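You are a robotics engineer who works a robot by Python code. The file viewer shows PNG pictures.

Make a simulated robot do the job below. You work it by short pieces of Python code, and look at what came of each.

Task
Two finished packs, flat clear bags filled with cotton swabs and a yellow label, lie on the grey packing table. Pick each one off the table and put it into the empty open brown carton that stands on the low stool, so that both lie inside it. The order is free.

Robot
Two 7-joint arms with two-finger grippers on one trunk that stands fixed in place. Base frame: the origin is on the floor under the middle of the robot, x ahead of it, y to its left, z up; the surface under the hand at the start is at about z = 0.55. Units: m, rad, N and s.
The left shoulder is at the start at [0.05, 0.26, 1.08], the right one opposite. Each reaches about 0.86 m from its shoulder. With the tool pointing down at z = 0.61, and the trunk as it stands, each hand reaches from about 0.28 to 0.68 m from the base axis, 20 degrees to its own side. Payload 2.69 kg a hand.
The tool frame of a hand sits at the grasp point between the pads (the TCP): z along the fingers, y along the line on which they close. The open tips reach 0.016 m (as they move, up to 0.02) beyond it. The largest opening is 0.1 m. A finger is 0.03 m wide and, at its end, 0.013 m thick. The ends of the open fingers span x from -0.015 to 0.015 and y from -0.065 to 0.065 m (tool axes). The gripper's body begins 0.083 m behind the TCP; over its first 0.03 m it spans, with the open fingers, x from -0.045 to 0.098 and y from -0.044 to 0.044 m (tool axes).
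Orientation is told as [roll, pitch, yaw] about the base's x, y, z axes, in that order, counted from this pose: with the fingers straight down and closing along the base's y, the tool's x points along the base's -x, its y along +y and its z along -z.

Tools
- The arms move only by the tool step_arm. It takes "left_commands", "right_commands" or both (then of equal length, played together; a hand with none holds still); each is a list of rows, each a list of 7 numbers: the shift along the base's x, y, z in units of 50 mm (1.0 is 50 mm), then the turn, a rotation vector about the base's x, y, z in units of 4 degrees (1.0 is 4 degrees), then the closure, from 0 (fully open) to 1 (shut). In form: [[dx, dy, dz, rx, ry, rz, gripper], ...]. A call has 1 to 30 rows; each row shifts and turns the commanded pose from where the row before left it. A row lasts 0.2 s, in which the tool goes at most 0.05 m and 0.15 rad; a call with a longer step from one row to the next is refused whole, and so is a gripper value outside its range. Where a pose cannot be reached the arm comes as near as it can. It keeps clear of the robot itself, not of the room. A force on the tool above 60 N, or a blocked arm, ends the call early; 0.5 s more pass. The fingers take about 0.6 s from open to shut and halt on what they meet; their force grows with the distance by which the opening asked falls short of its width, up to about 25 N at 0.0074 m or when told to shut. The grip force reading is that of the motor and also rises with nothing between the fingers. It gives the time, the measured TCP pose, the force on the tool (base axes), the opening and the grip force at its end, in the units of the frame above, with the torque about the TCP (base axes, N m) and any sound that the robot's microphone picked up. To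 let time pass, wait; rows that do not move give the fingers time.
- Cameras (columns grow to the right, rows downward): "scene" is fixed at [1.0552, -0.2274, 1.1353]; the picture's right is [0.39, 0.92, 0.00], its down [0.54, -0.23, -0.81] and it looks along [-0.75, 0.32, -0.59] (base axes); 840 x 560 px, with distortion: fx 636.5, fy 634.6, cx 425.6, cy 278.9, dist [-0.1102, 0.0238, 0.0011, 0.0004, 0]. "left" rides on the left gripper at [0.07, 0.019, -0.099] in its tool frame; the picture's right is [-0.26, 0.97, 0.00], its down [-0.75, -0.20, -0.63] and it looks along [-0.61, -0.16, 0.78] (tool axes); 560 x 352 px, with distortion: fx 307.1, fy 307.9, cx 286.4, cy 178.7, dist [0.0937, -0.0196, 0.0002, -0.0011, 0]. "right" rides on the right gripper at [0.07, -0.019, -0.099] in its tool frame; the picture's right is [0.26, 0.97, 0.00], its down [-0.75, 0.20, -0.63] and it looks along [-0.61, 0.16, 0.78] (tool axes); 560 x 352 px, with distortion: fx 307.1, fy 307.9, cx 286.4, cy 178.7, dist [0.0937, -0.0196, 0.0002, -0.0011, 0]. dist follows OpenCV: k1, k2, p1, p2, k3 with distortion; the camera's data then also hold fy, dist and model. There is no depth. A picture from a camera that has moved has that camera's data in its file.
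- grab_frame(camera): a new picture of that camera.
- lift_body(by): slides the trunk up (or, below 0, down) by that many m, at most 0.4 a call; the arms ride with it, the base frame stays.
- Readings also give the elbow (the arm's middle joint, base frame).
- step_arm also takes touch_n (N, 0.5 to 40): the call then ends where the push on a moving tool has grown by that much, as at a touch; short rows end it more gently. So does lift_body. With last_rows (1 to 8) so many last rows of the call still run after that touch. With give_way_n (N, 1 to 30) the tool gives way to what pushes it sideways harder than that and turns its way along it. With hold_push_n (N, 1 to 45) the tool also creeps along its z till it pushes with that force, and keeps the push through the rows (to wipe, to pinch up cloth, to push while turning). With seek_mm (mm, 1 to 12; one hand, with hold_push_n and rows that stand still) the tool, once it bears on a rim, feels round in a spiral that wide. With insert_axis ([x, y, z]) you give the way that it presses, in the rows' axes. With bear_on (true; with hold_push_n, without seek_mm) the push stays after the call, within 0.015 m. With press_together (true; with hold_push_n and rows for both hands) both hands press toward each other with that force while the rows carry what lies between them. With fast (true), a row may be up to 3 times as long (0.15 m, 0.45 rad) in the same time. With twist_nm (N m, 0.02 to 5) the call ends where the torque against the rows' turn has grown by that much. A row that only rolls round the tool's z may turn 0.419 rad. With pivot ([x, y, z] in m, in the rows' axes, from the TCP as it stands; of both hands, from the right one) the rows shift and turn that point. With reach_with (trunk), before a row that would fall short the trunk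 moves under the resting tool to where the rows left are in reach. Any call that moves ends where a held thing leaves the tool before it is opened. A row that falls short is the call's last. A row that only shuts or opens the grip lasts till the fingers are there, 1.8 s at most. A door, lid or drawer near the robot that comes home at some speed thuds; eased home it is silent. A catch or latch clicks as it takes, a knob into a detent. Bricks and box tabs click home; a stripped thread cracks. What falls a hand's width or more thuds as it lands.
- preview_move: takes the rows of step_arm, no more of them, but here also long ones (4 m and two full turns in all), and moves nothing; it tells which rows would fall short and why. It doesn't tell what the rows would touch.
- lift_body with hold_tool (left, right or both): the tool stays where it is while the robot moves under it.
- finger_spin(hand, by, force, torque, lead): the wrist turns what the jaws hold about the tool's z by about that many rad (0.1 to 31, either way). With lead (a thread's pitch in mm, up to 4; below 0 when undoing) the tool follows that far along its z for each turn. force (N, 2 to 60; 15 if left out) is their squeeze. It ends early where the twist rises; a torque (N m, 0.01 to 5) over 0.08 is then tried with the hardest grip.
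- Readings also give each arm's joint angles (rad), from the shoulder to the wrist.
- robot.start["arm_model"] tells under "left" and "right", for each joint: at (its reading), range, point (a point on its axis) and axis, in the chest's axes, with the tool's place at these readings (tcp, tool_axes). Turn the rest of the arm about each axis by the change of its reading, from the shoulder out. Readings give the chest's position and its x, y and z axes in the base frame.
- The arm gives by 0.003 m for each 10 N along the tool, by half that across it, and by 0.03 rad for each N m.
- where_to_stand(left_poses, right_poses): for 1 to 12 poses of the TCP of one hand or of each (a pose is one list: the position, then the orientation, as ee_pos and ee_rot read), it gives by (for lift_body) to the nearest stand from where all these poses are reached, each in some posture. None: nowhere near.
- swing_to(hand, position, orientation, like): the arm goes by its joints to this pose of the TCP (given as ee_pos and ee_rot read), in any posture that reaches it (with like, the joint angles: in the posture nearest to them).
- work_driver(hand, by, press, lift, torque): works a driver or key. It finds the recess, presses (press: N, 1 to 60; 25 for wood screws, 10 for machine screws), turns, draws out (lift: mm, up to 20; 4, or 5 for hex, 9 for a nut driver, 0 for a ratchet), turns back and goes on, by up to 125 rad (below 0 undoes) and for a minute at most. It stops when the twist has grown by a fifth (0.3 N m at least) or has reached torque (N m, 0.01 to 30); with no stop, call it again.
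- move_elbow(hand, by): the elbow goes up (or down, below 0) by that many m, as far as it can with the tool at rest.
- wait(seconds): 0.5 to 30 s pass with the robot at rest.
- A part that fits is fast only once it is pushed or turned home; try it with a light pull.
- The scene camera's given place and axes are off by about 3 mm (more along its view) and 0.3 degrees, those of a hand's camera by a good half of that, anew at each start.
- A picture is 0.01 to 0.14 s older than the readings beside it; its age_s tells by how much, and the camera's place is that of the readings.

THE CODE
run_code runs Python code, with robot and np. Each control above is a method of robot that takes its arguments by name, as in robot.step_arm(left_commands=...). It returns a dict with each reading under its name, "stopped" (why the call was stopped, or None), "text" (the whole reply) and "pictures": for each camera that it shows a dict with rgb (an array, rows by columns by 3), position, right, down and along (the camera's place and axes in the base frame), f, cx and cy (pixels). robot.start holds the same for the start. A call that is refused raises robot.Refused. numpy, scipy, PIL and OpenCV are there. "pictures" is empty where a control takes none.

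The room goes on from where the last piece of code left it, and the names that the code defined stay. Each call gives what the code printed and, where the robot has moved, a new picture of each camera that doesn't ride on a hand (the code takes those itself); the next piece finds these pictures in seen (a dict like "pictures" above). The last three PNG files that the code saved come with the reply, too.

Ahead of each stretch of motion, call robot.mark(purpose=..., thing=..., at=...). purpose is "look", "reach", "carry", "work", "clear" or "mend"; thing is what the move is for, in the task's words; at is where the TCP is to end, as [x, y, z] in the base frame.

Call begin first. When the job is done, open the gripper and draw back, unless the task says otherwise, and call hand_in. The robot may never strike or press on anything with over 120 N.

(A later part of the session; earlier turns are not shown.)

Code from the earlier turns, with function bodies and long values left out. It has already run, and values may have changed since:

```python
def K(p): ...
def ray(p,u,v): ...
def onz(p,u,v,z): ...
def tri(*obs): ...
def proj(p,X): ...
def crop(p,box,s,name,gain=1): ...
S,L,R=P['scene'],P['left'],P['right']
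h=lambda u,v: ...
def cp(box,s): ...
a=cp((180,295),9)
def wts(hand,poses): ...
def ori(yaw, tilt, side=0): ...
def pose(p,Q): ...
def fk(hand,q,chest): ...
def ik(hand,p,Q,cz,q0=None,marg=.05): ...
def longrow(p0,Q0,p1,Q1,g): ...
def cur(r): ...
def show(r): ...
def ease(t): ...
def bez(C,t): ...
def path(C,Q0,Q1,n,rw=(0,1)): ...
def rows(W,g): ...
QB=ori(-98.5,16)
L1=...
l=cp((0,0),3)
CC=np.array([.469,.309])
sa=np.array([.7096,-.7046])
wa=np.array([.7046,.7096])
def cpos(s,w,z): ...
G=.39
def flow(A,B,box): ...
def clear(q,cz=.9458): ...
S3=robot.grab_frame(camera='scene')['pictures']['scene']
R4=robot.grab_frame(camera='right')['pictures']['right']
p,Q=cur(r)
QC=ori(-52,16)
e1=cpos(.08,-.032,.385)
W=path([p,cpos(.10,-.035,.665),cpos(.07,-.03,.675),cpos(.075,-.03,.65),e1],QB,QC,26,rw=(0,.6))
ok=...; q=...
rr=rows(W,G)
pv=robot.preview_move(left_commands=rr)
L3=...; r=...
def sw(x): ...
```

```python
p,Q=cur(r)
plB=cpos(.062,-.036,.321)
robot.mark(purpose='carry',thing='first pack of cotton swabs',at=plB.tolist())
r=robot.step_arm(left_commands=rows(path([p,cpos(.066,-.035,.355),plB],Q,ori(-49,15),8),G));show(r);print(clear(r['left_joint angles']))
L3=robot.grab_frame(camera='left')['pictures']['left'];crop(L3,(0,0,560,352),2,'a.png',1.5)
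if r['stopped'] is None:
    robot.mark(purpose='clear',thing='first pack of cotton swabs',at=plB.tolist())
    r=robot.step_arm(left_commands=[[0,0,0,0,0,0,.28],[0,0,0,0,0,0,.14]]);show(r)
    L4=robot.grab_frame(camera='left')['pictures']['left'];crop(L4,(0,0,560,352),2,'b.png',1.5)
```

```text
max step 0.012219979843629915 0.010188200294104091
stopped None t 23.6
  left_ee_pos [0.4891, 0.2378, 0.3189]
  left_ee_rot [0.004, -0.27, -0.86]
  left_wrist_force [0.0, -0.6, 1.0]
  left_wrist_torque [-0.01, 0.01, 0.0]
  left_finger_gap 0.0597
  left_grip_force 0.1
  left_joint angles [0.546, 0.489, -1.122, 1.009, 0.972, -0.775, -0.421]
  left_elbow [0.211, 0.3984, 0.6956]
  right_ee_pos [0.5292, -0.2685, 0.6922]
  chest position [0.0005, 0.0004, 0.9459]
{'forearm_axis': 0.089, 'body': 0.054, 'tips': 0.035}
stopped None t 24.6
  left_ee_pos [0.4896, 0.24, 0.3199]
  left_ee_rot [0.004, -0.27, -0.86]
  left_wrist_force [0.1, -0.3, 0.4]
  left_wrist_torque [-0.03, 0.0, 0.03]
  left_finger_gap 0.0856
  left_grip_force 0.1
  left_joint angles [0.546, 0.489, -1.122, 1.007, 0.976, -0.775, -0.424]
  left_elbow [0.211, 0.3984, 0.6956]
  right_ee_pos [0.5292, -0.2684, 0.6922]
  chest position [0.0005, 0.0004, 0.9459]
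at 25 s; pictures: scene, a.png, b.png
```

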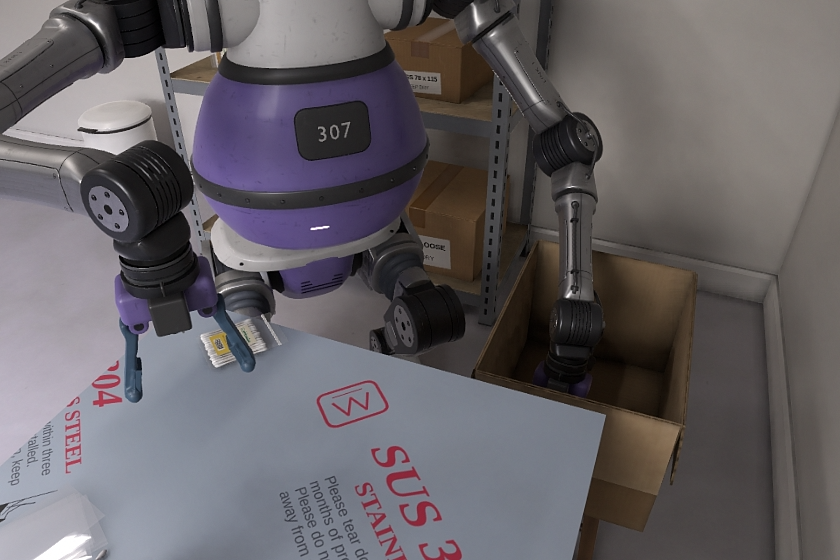

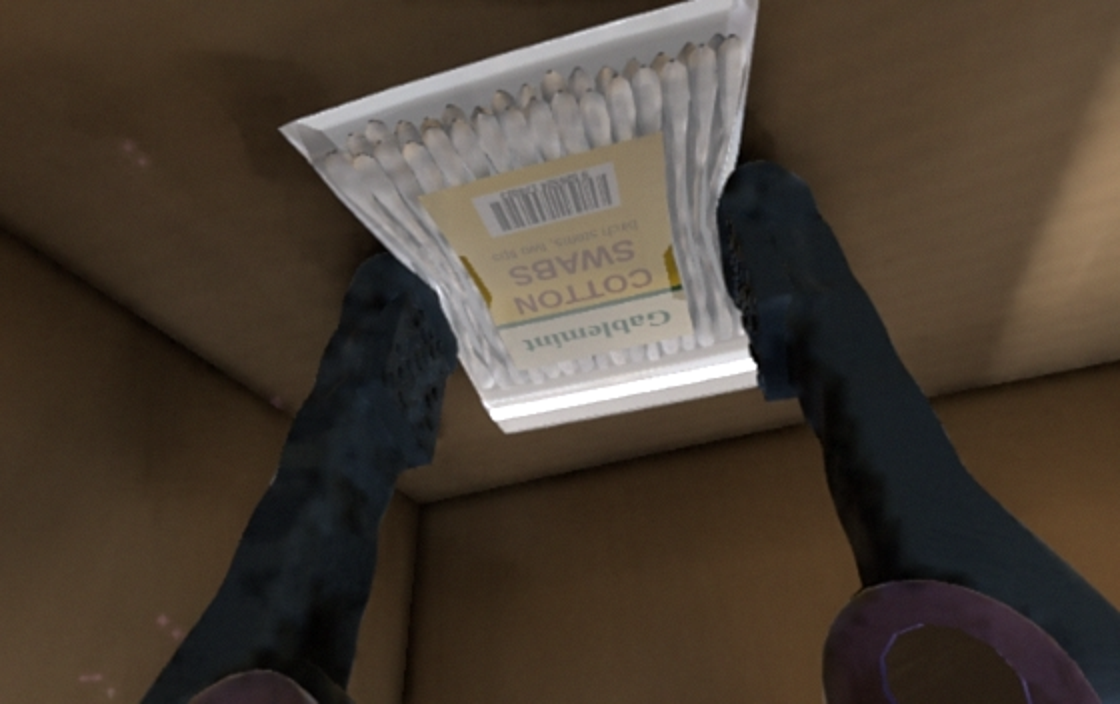

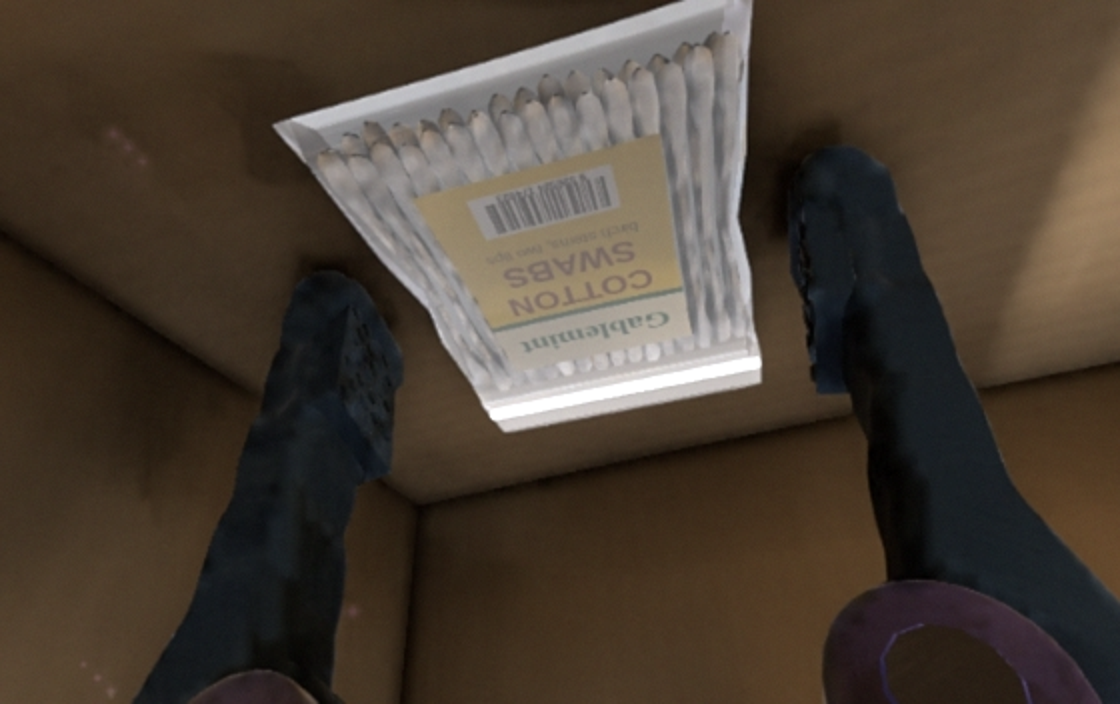

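```python
p,Q=cur(r)
QA=ori(-82.3,13);gA=np.array([.342,-.213,.570]);hA=gA+[-.001,.008,.04]
W=path([p,cpos(.066,-.034,.62),cpos(.06,-.025,.66),cpos(.07,-.025,.665),[.36,-.14,.65],hA],Q,QA,28,rw=(.35,.95))
q=r['left_joint angles'];ok=True
for x,Qx in W[2::2]:
    q,e,_=ik('left',x,Qx,.9458,q);cl=clear(q)
    print(x,sw(x),cl,q.round(2))
    if cl['forearm_axis']<.07 or cl['body']<.025 or cl['tips']<.02: ok=False
gs=np.interp(np.arange(28),[13,20],[.14,0])
rr=rows(W,gs);pv=robot.preview_move(left_commands=rr+[longrow(hA,QA,gA-[0,0,.003],QA,0)]);print(pv['text'],ok)
if ok and 'every row' in pv['text']:
    robot.mark(purpose='reach',thing='second pack of cotton swabs',at=gA.tolist())
    r=robot.step_arm(left_commands=rr);show(r)
    L5=robot.grab_frame(camera='left')['pictures']['left'];crop(L5,(0,0,560,352),3,'a.png',1.2)
```

```text
[0.4897 0.2399 0.3309] [ 0.0633 -0.0344] {'forearm_axis': 0.094, 'body': 0.055, 'tips': 0.036} [ 0.55  0.51 -1.12  1.06  0.96 -0.8  -0.39]
[0.4899 0.2399 0.3619] [ 0.0636 -0.0343] {'forearm_axis': 0.108, 'body': 0.055, 'tips': 0.036} [ 0.56  0.58 -1.11  1.2   0.94 -0.87 -0.32]
[0.4904 0.2399 0.4094] [ 0.0639 -0.034 ] {'forearm_axis': 0.131, 'body': 0.055, 'tips': 0.036} [ 0.58  0.66 -1.1   1.38  0.94 -0.97 -0.24]
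[0.4909 0.24   0.4701] [ 0.0642 -0.0336] {'forearm_axis': 0.175, 'body': 0.065, 'tips': 0.037} [ 0.63  0.74 -1.07  1.55  0.96 -1.1  -0.17]
[0.4911 0.2382 0.5408] [ 0.0656 -0.0347] {'forearm_axis': 0.221, 'body': 0.093, 'tips': 0.036} [ 0.7   0.81 -1.02  1.72  1.02 -1.24 -0.1 ]
[0.4855 0.218  0.614 ] [ 0.0759 -0.0529] {'forearm_axis': 0.262, 'body': 0.149, 'tips': 0.073} [ 0.8   0.82 -0.99  1.85  1.09 -1.41 -0.03]
[0.4631 0.1494 0.6454] [ 0.1083 -0.1174] {'forearm_axis': 0.269, 'body': 0.172, 'tips': 0.113} [ 0.87  0.69 -1.03  1.94  1.06 -1.53  0.1 ]
[0.4371 0.0732 0.649 ] [ 0.1435 -0.1898] {'forearm_axis': 0.264, 'body': 0.177, 'tips': 0.107} [ 0.9   0.51 -1.11  1.94  1.   -1.6   0.18]
[0.4117 0.0002 0.6457] [ 0.1769 -0.2595] {'forearm_axis': 0.252, 'body': 0.18, 'tips': 0.123} [ 0.93  0.32 -1.19  1.89  0.96 -1.63  0.22]
[ 0.3884 -0.0662  0.6396] [ 0.2072 -0.323 ] {'forearm_axis': 0.251, 'body': 0.195, 'tips': 0.171} [ 0.94  0.14 -1.26  1.78  0.92 -1.63  0.21]
[ 0.3686 -0.1231  0.6318] [ 0.2332 -0.3774] {'forearm_axis': 0.258, 'body': 0.215, 'tips': 0.225} [ 0.95 -0.02 -1.32  1.65  0.91 -1.61  0.17]
[ 0.3533 -0.1673  0.6232] [ 0.2535 -0.4195] {'forearm_axis': 0.27, 'body': 0.235, 'tips': 0.269} [ 0.95 -0.15 -1.36  1.53  0.9  -1.57  0.13]
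[ 0.344  -0.1954  0.6147] [ 0.2667 -0.4461] {'forearm_axis': 0.28, 'body': 0.25, 'tips': 0.298} [ 0.95 -0.23 -1.39  1.43  0.89 -1.54  0.1 ]
[ 0.341 -0.205  0.61 ] [ 0.2713 -0.4549] {'forearm_axis': 0.283, 'body': 0.255, 'tips': 0.306} [ 0.94 -0.26 -1.4   1.39  0.88 -1.53  0.09]
max step 0.04051378353627638 0.051566273318479246
every row is in reach True
stopped None t 30.6
  left_ee_pos [0.339, -0.2034, 0.6113]
  left_ee_rot [-0.005, -0.217, -1.435]
  left_wrist_force [-0.5, -0.2, 0.2]
  left_wrist_torque [0.01, 0.02, 0.02]
  left_finger_gap 0.0998
  left_grip_force 0.0
  left_joint angles [0.951, -0.26, -1.407, 1.391, 0.894, -1.529, 0.103]
  left_elbow [0.3106, 0.1549, 0.7681]
  right_ee_pos [0.5292, -0.2684, 0.6922]
  chest position [0.0002, 0.0009, 0.9465]
at 31 s; pictures: scene, a.png
```

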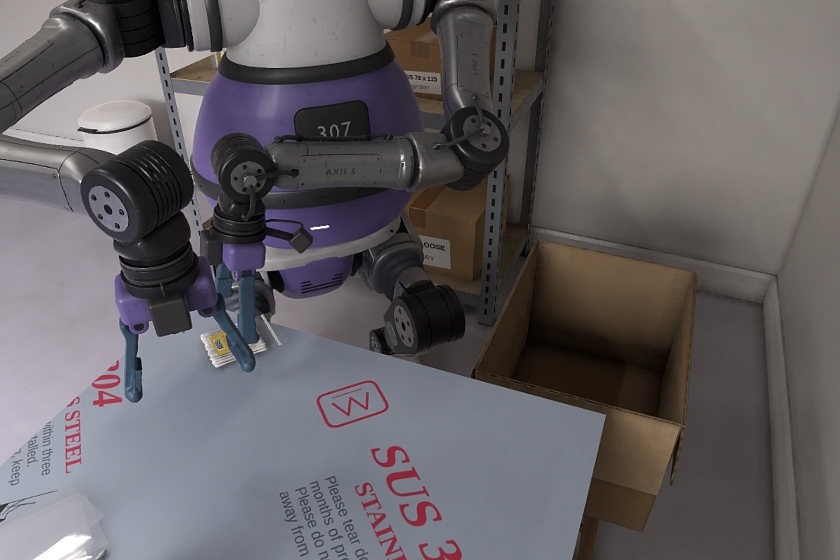

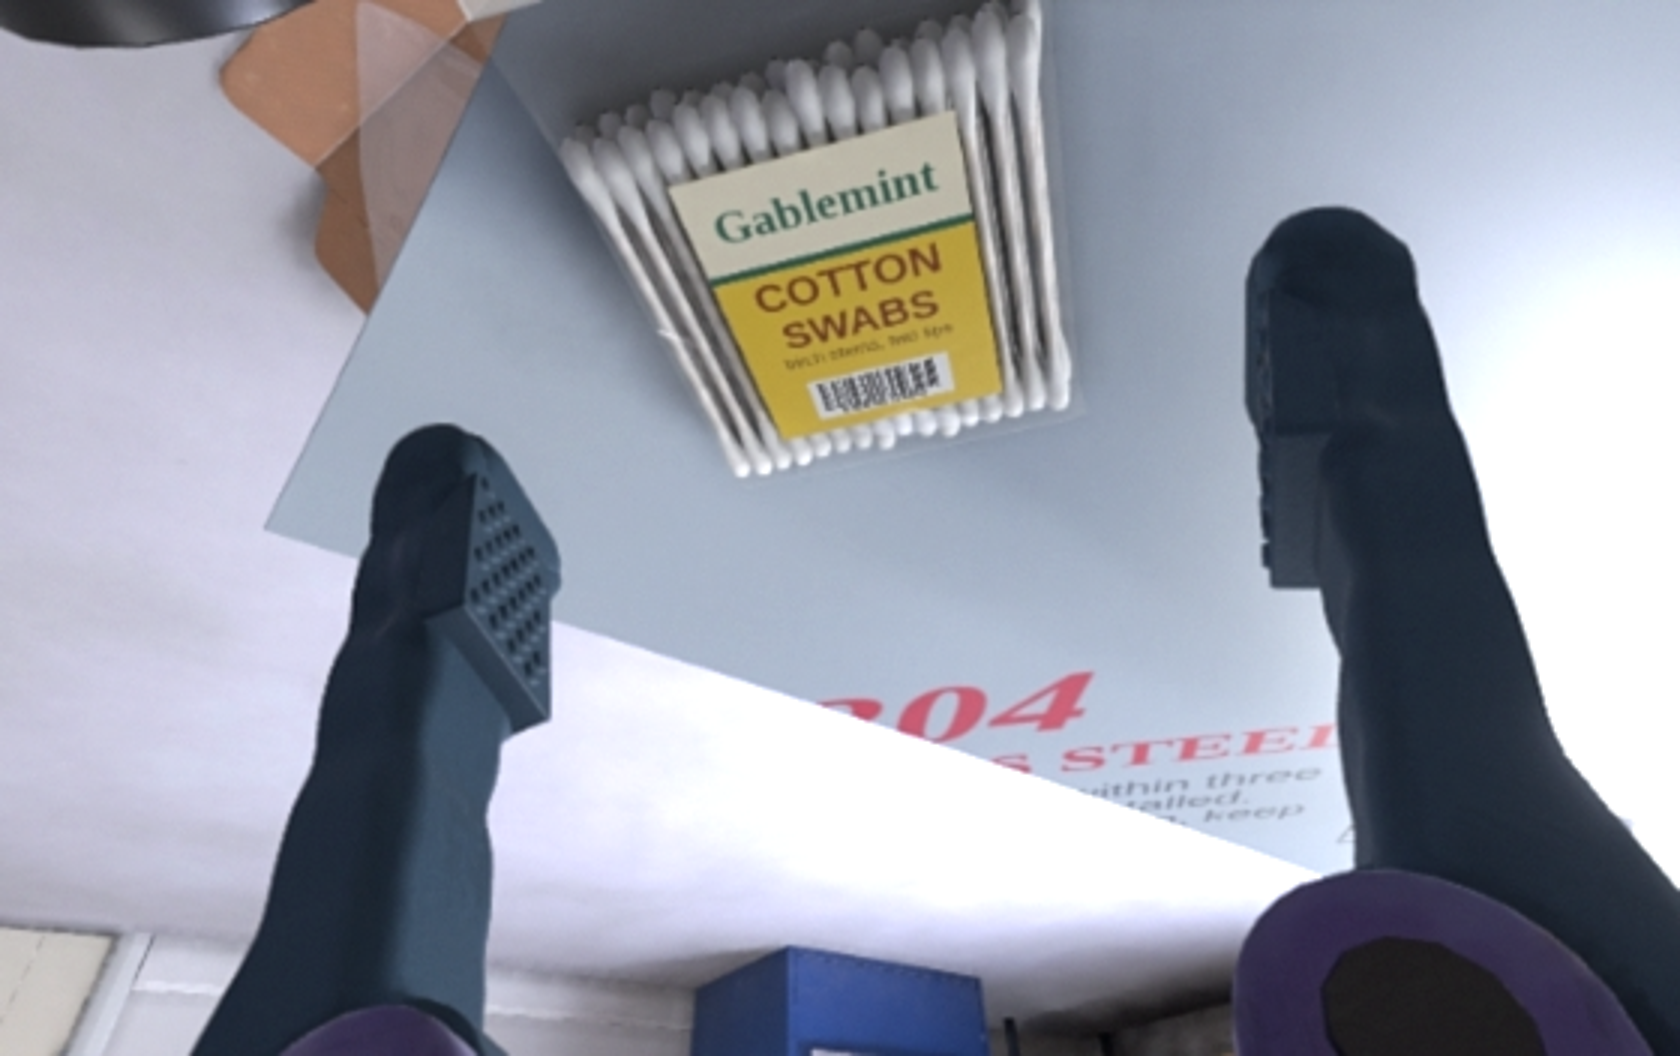

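```python
X=[]
for qs,ql in [((262,378),(782,440)),((603,262),(667,186)),((688,425),(955,110)),((343,545),(1003,392))]:
    X.append(onz(L5,*l(*ql),.558));print(tri((S,*a(*qs)),(L5,*l(*ql))),X[-1])
X=np.array(X);print(X.mean(0));v=X[1]+X[2]-X[0]-X[3];print(np.degrees(np.arctan2(v[1],v[0])))
for ql in [(738,490),(1087,413),(563,152),(1040,10)]: print(onz(L5,*l(*ql),.553))
print('B was',np.mean([onz(L1,*l(*ql),.558) for ql in [(656,157),(935,82),(771,401),(982,351)]],axis=0))
```

```text
(array([ 0.3212, -0.247 ,  0.5549]), [0.0014, 0.0014]) [ 0.3209 -0.2455  0.558 ]
(array([ 0.3127, -0.1912,  0.553 ]), [0.0002, 0.0002]) [ 0.3138 -0.1886  0.558 ]
(array([ 0.359 , -0.1857,  0.5538]), [0.0003, 0.0003]) [ 0.3587 -0.1833  0.558 ]
(array([ 0.3668, -0.2407,  0.5558]), [0.0011, 0.0011]) [ 0.366 -0.24   0.558]
[ 0.3398 -0.2143  0.558 ]
97.25386043242887
[ 0.3074 -0.2643  0.553 ]
[ 0.3843 -0.2538  0.553 ]
[ 0.2986 -0.1839  0.553 ]
[ 0.3715 -0.1739  0.553 ]
B was [ 0.5337 -0.1433  0.558 ]
at 31 s; pictures: none, as the robot has not moved
```

```python
p,Q=cur(r)
QA=ori(-82.5,12);gA=np.array([.3398,-.2132,.5705])
robot.mark(purpose='reach',thing='second pack of cotton swabs',at=gA.tolist())
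rr=rows(path([p,gA+[0,0,.02],gA],Q,QA,7),0)+[[0,0,0,0,0,0,g] for g in(.1,.2,.3,.36,G,G)]
r=robot.step_arm(left_commands=rr);show(r)
L6=robot.grab_frame(camera='left')['pictures']['left'];crop(L6,(0,0,560,352),3,'a.png',1.2)
```

```text
max step 0.009002508039524938 0.0020828462443814246
stopped None t 34.6
  left_ee_pos [0.3409, -0.2152, 0.5709]
  left_ee_rot [0.001, -0.217, -1.436]
  left_wrist_force [-0.4, -0.3, 3.3]
  left_wrist_torque [0.0, 0.05, 0.0]
  left_finger_gap 0.0599
  left_grip_force 0.0
  left_joint angles [0.904, -0.288, -1.45, 1.281, 0.853, -1.442, 0.059]
  left_elbow [0.2949, 0.147, 0.7535]
  right_ee_pos [0.5291, -0.2684, 0.6923]
  chest position [0.0001, 0.0009, 0.9465]
at 35 s; pictures: scene, a.png
```

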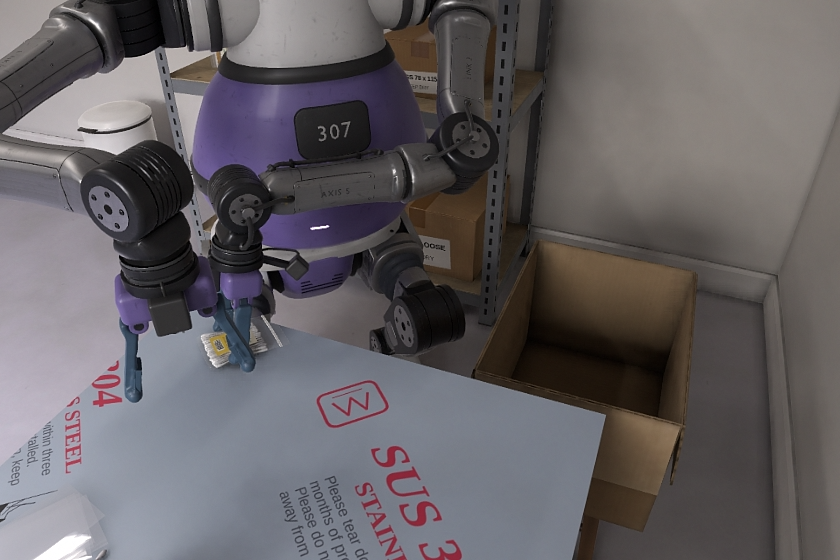

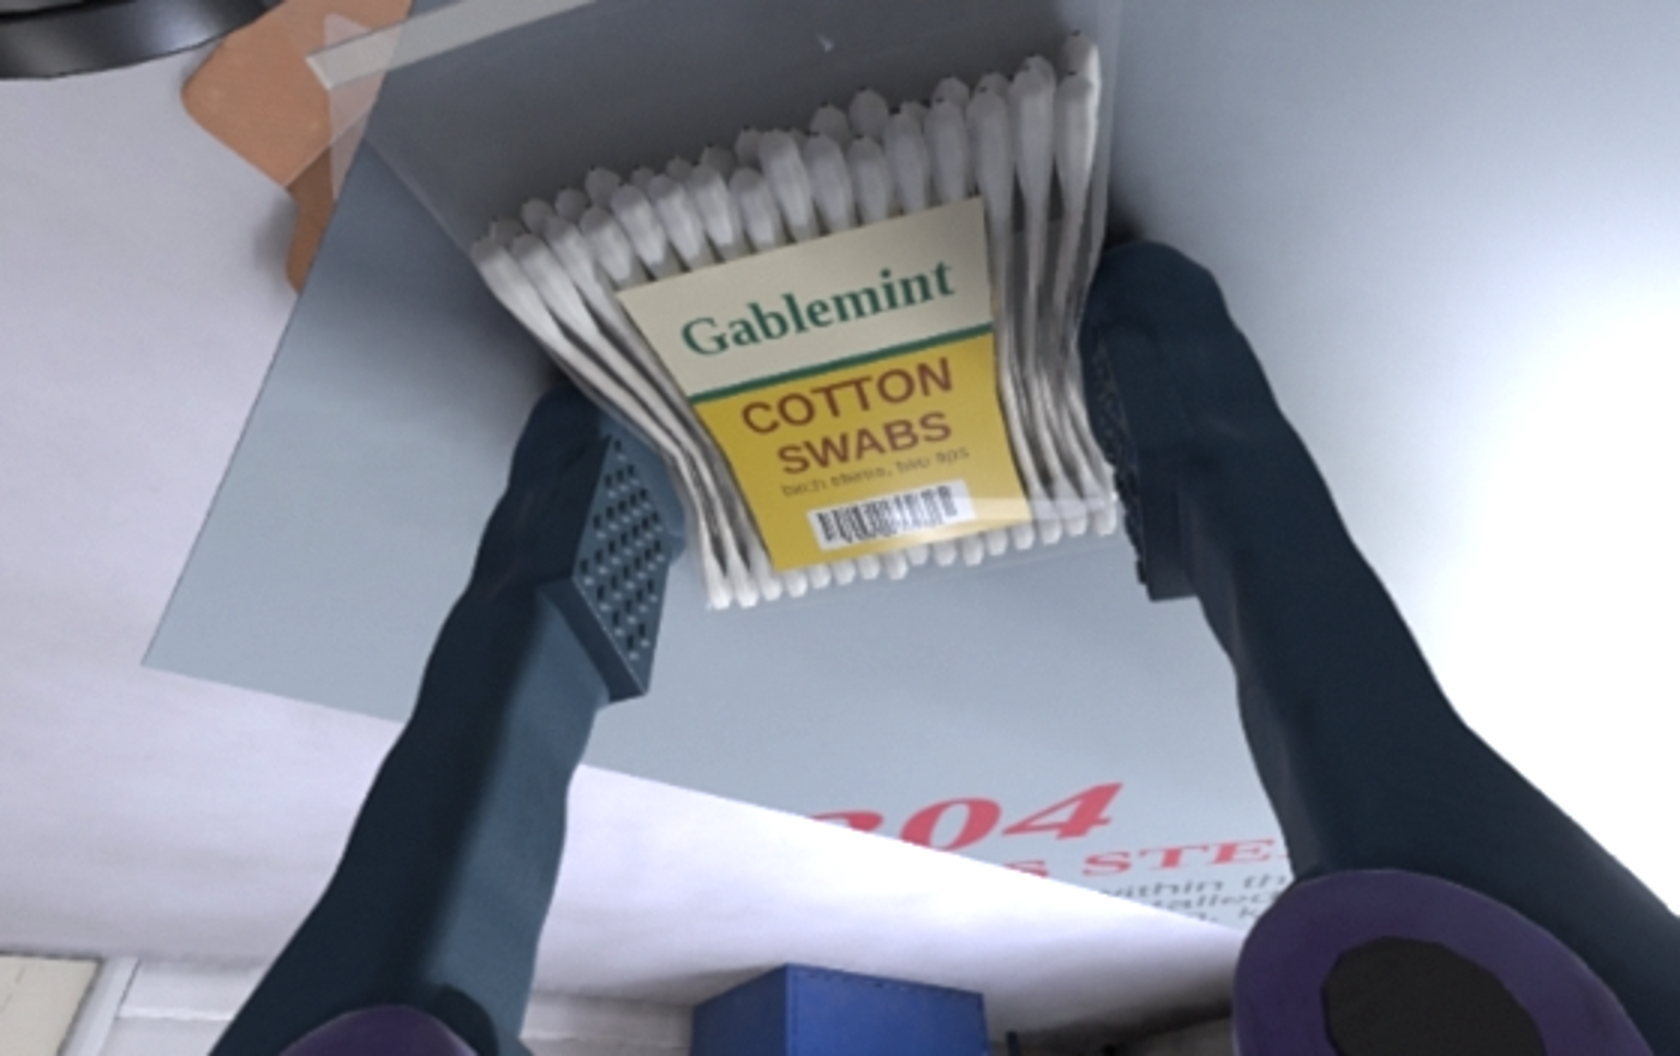

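```python
p,Q=cur(r)
plA=cpos(.055,.05,.325)
robot.mark(purpose='carry',thing='second pack of cotton swabs',at=plA.tolist())
rr=rows(path([p,p+[.008,-.003,.055],[.42,-.155,.645]],Q,ori(-80,12),11),G)
pv=robot.preview_move(left_commands=rr);print(pv['text'])
if 'every row' in pv['text']:
    r=robot.step_arm(left_commands=rr);show(r)
    L6=robot.grab_frame(camera='left')['pictures']['left'];crop(L6,(0,0,560,352),2,'a.png',1.2)
    S6=robot.grab_frame(camera='scene')['pictures']['scene'];crop(S6,(210,240,390,400),6,'b.png',1.2)
```

```text
max step 0.018146005688023045 0.005473973788620294
every row is in reach
stopped None t 37.1
  left_ee_pos [0.4199, -0.1543, 0.6427]
  left_ee_rot [0.0, -0.209, -1.403]
  left_wrist_force [-1.0, 0.3, -0.2]
  left_wrist_torque [0.0, 0.0, -0.01]
  left_finger_gap 0.0599
  left_grip_force 0.4
  left_joint angles [1.038, -0.148, -1.278, 1.363, 0.972, -1.576, -0.035]
  left_elbow [0.33, 0.1916, 0.7902]
  right_ee_pos [0.5292, -0.2685, 0.6922]
  chest position [0.0002, 0.0009, 0.9465]
at 37 s; pictures: scene, a.png, b.png
```

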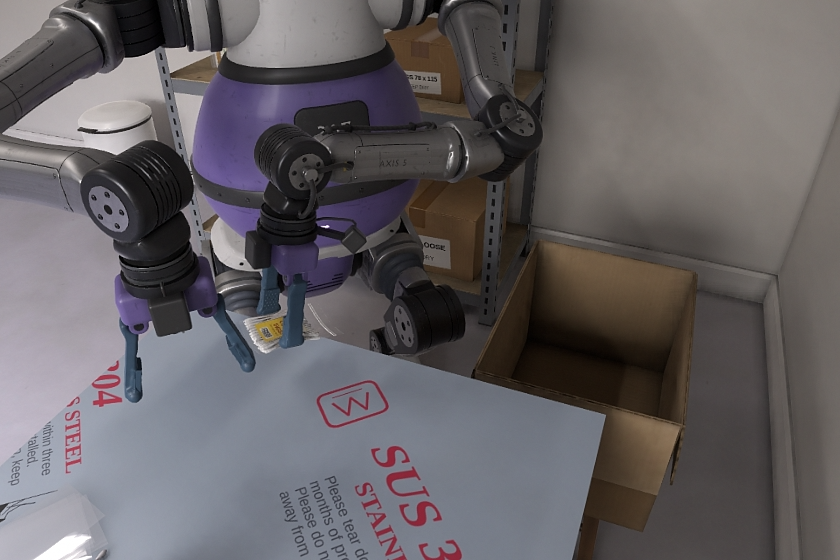

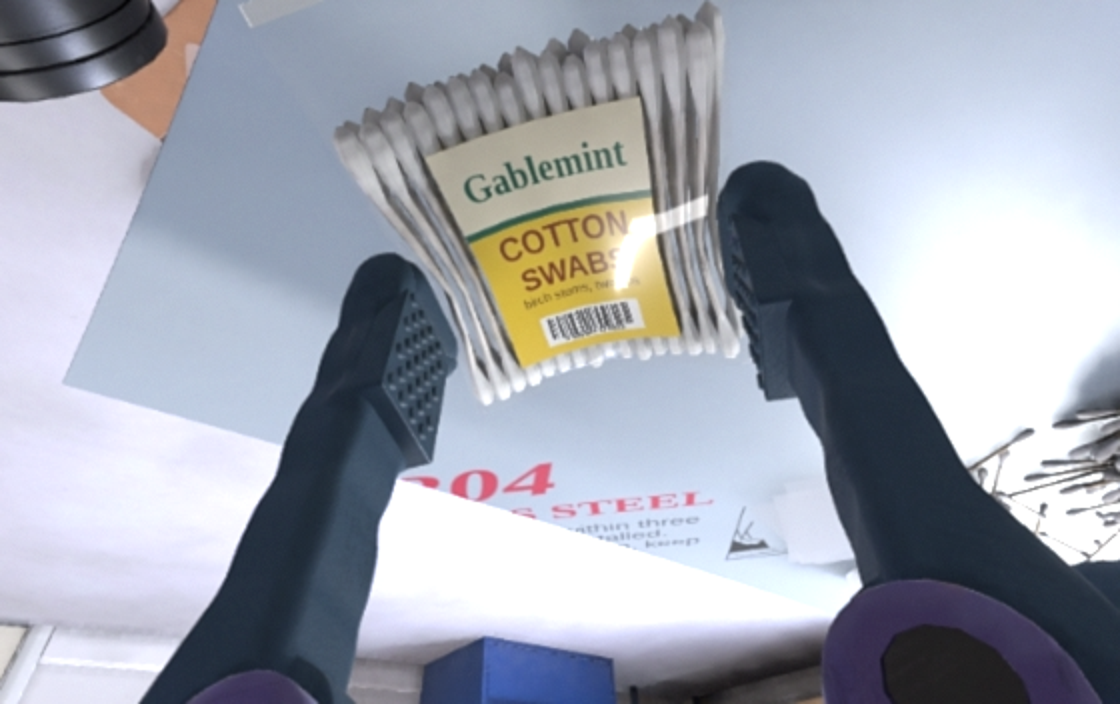

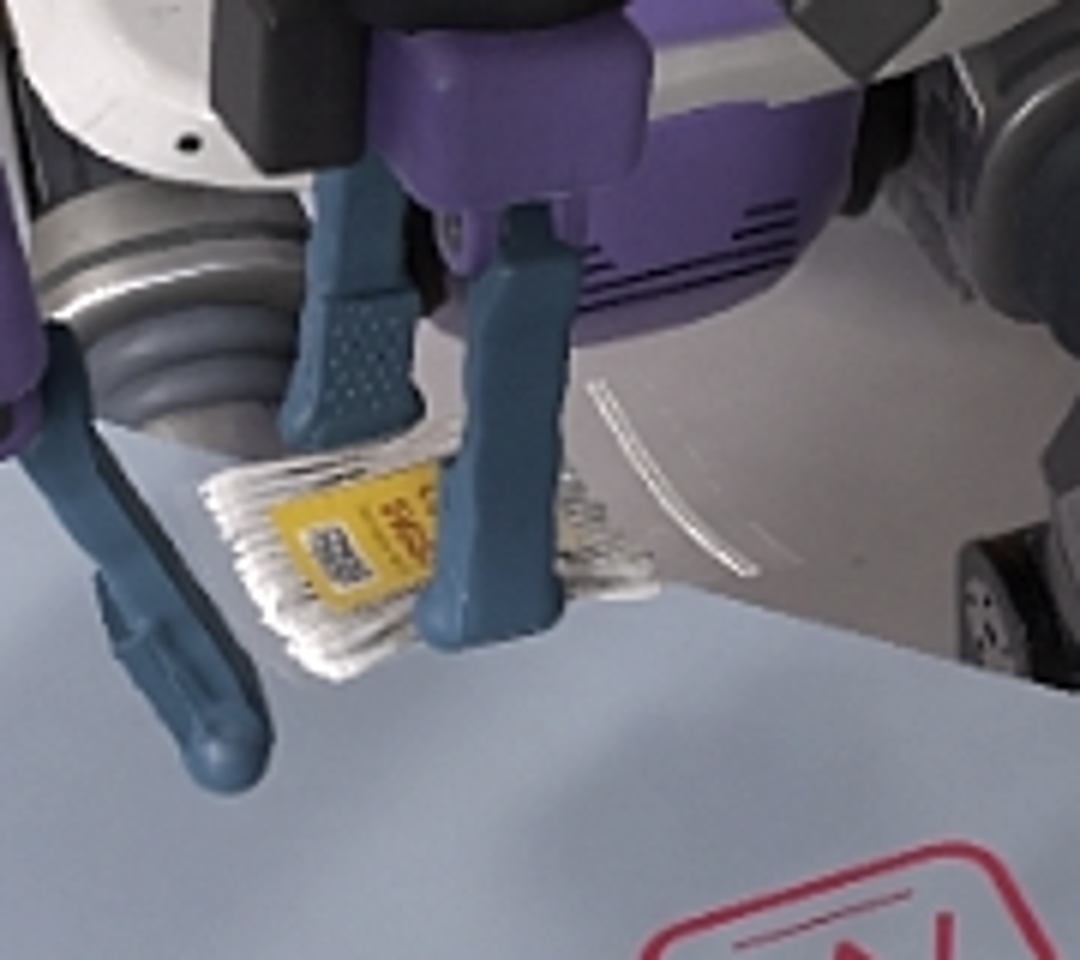

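```python
p,Q=cur(r)
plA=cpos(.045,.053,.328);QC=ori(-46,12)
W=path([p,[.55,-.02,.65],[.545,.24,.65],cpos(.04,.05,.66),cpos(.04,.05,.62),plA],Q,QC,30,rw=(0,.6))
q=r['left_joint angles'];ok=True
for x,Qx in W[6::2]:
    q,e,_=ik('left',x,Qx,.9462,q);cl=clear(q)
    print(x,sw(x),cl,round(e,4))
    if cl['forearm_axis']<.07 or cl['body']<.025 or cl['tips']<.015: ok=False
    if sw(x)[0]>.105 and x[2]<.595: ok=False
rr=rows(W,G);pv=robot.preview_move(left_commands=rr);print(pv['text'],ok)
if ok and 'every row' in pv['text']:
    robot.mark(purpose='carry',thing='second pack of cotton swabs',at=plA.tolist())
    r=robot.step_arm(left_commands=rr);show(r);print(clear(r['left_joint angles']))
    L7=robot.grab_frame(camera='left')['pictures']['left'];crop(L7,(0,0,560,352),2,'a.png',1.5)
```

```text
[ 0.4658 -0.0906  0.6453] [ 0.2793 -0.2858] {'forearm_axis': 0.271, 'body': 0.188, 'tips': 0.19} 0.0
[ 0.4885 -0.0416  0.6467] [ 0.2608 -0.235 ] {'forearm_axis': 0.268, 'body': 0.18, 'tips': 0.154} 0.0
[0.5081 0.0188 0.648 ] [ 0.2322 -0.1783] {'forearm_axis': 0.271, 'body': 0.183, 'tips': 0.128} 0.0
[0.5229 0.0875 0.6485] [ 0.1944 -0.1192] {'forearm_axis': 0.279, 'body': 0.181, 'tips': 0.11} 0.0
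[0.5323 0.1611 0.6465] [ 0.1491 -0.0603] {'forearm_axis': 0.282, 'body': 0.184, 'tips': 0.104} 0.0
[0.5361 0.2357 0.6353] [ 0.0992 -0.0048] {'forearm_axis': 0.275, 'body': 0.191, 'tips': 0.113} 0.0
[0.5355 0.2934 0.5919] [0.0582 0.0358] {'forearm_axis': 0.258, 'body': 0.135, 'tips': 0.06} 0.0
[0.5352 0.3108 0.5243] [0.0457 0.048 ] {'forearm_axis': 0.214, 'body': 0.07, 'tips': 0.022} 0.0
[0.5359 0.3145 0.4609] [0.0436 0.051 ] {'forearm_axis': 0.157, 'body': 0.038, 'tips': 0.019} 0.0
[0.5368 0.3151 0.4068] [0.0438 0.0521] {'forearm_axis': 0.114, 'body': 0.036, 'tips': 0.018} 0.0
[0.5376 0.3151 0.3648] [0.0444 0.0526] {'forearm_axis': 0.09, 'body': 0.036, 'tips': 0.018} 0.0
[0.5381 0.3149 0.3377] [0.0448 0.0529] {'forearm_axis': 0.082, 'body': 0.036, 'tips': 0.017} 0.0
[0.5383 0.3149 0.328 ] [0.045 0.053] {'forearm_axis': 0.081, 'body': 0.036, 'tips': 0.017} 0.0
max step 0.037816876083339813 0.049806579368347675
every row is in reach True
stopped None t 43.5
  left_ee_pos [0.5389, 0.3157, 0.3296]
  left_ee_rot [0.006, -0.207, -0.798]
  left_wrist_force [-0.3, 0.9, -0.3]
  left_wrist_torque [0.0, -0.02, -0.04]
  left_finger_gap 0.0599
  left_grip_force 0.1
  left_joint angles [0.656, 0.435, -1.021, 0.7, 1.103, -0.843, -0.675]
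  left_elbow [0.2437, 0.3837, 0.7074]
  right_ee_pos [0.5292, -0.2684, 0.6922]
  chest position [0.0008, -0.0003, 0.9448]
{'forearm_axis': 0.082, 'body': 0.036, 'tips': 0.017}
at 44 s; pictures: scene, a.png
```

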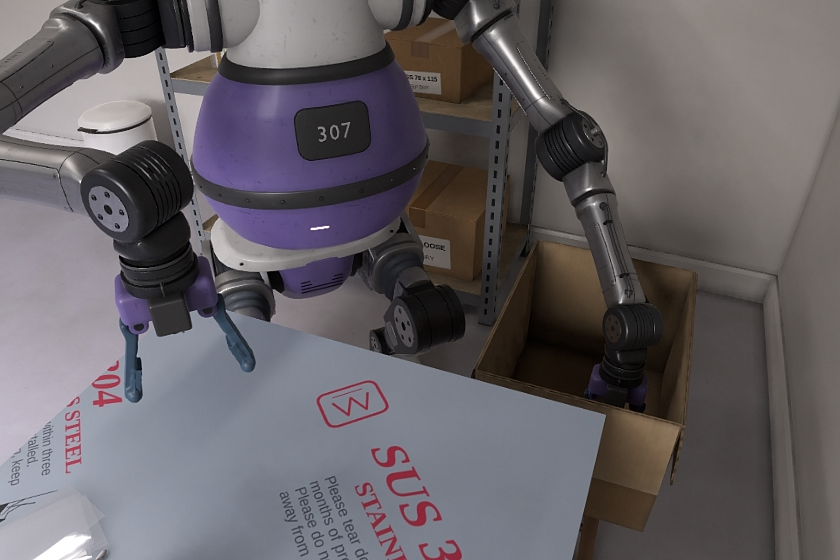

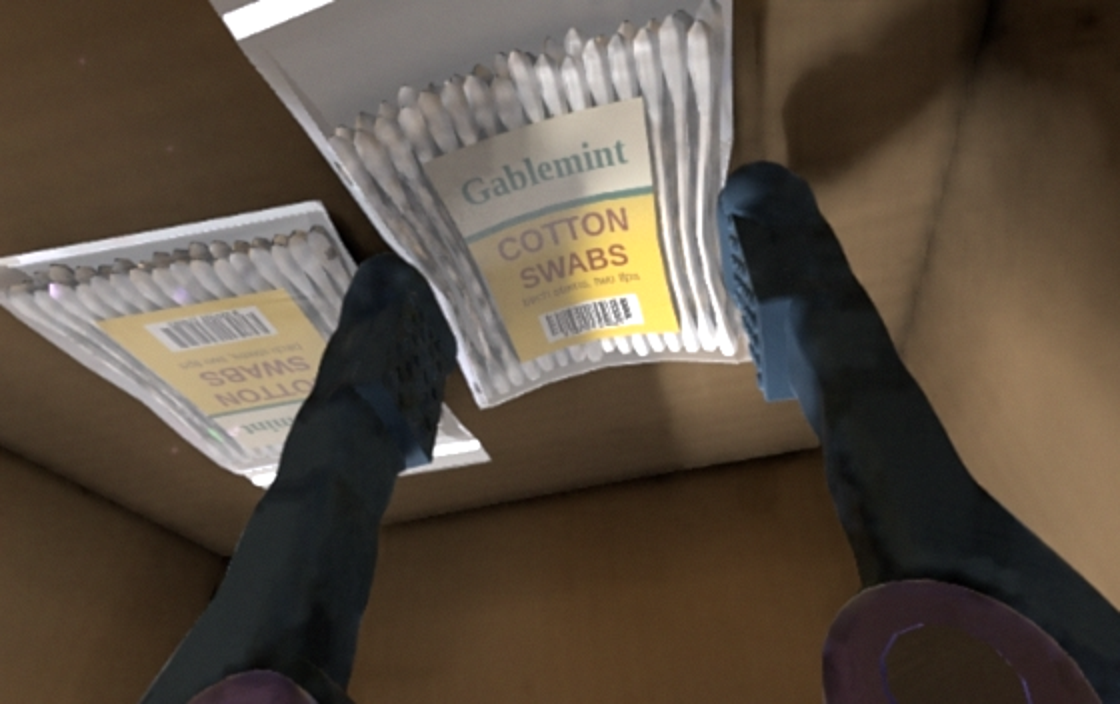

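```python
p,Q=cur(r)
end=cpos(-.04,.02,.64)
W=path([p,cpos(.04,.05,.50),end],Q,ori(-45,0),15,rw=(.2,1))
q=r['left_joint angles'];ok=True
for x,Qx in W[1:]:
    q,e,_=ik('left',x,Qx,.945,q);cl=clear(q)
    if cl['forearm_axis']<.07 or cl['body']<.025 or cl['tips']<.015: ok=False;print(x,cl)
rr=[[0,0,-.04,0,0,0,.31],[0,0,0,0,0,0,.22],[0,0,0,0,0,0,.17]]+rows(W,np.interp(np.arange(15),[7,13],[.17,0]))
pv=robot.preview_move(left_commands=rr);print(pv['text'],ok)
if ok and 'every row' in pv['text']:
    robot.mark(purpose='clear',thing='second pack of cotton swabs',at=end.tolist())
    r=robot.step_arm(left_commands=rr);show(r);print(r['text'][-250:])
    L8=robot.grab_frame(camera='left')['pictures']['left'];crop(L8,(0,0,560,352),3,'a.png',1.5)
```

```text
max step 0.03267357717676118 0.025688744604989298
every row is in reach True
stopped None t 47.7
  left_ee_pos [0.4544, 0.3513, 0.6367]
  left_ee_rot [-0.004, -0.004, -0.79]
  left_wrist_force [0.5, 1.1, 0.2]
  left_wrist_torque [0.06, -0.02, 0.02]
  left_finger_gap 0.0999
  left_grip_force 0.1
  left_joint angles [0.836, 1.044, -0.953, 1.834, 1.232, -1.614, -0.117]
  left_elbow [0.1912, 0.5383, 0.832]
  right_ee_pos [0.5292, -0.2684, 0.6923]
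  chest position [0.0008, -0.0003, 0.9447]
w: [0.2879, -0.4807, 0.886]
left joints allow a turn about the tool's z of: [2.793, -3.316]
trunk travel left (down, up): [-0.004, 0.319]
chest position: [0.0008, -0.0003, 0.9447]
chest axes: [[1.0, 0.0, -0.0001], [0.0, 1.0, 0.0], [0.0001, 0.0, 1.0]]
at 48 s; pictures: scene, a.png
```

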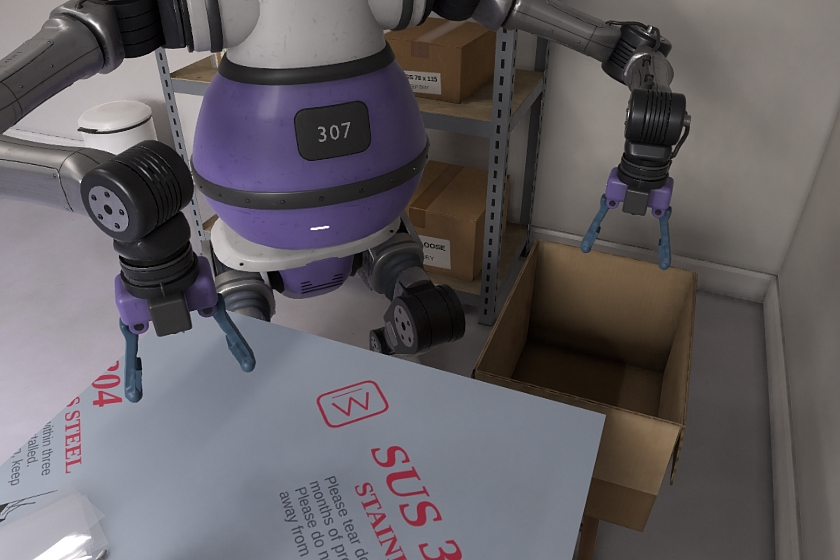

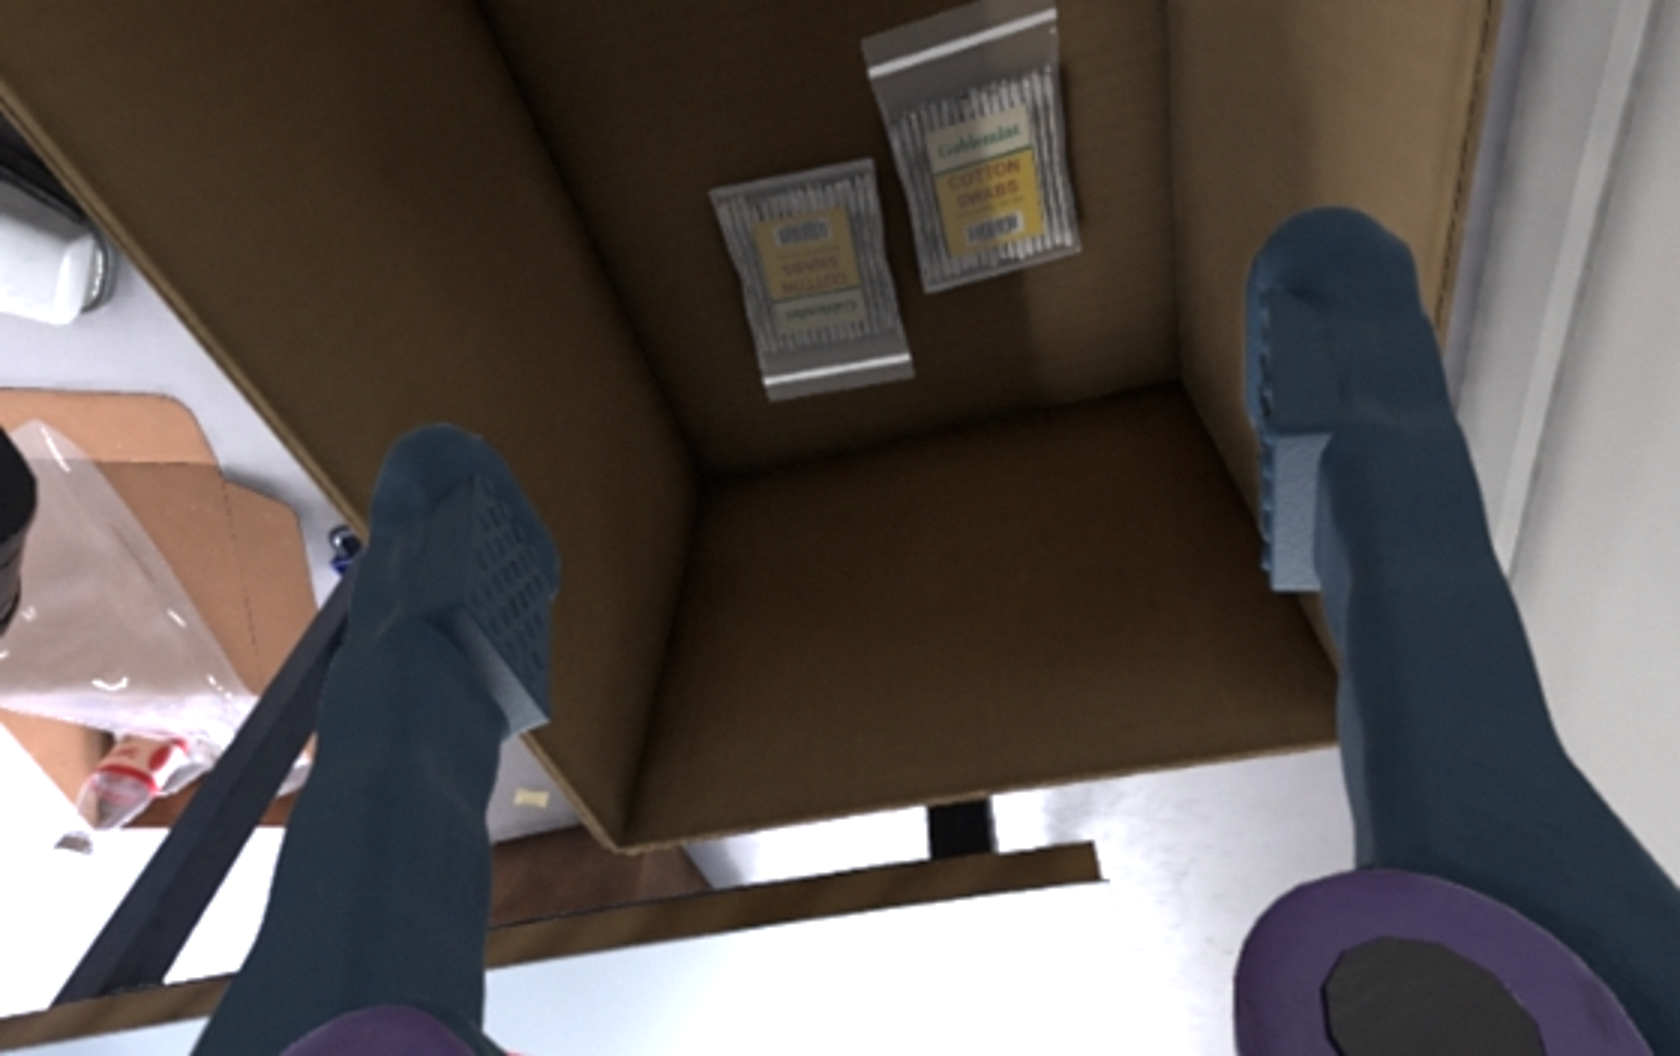

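Request:
hand_in()

```text
Handed in.
```

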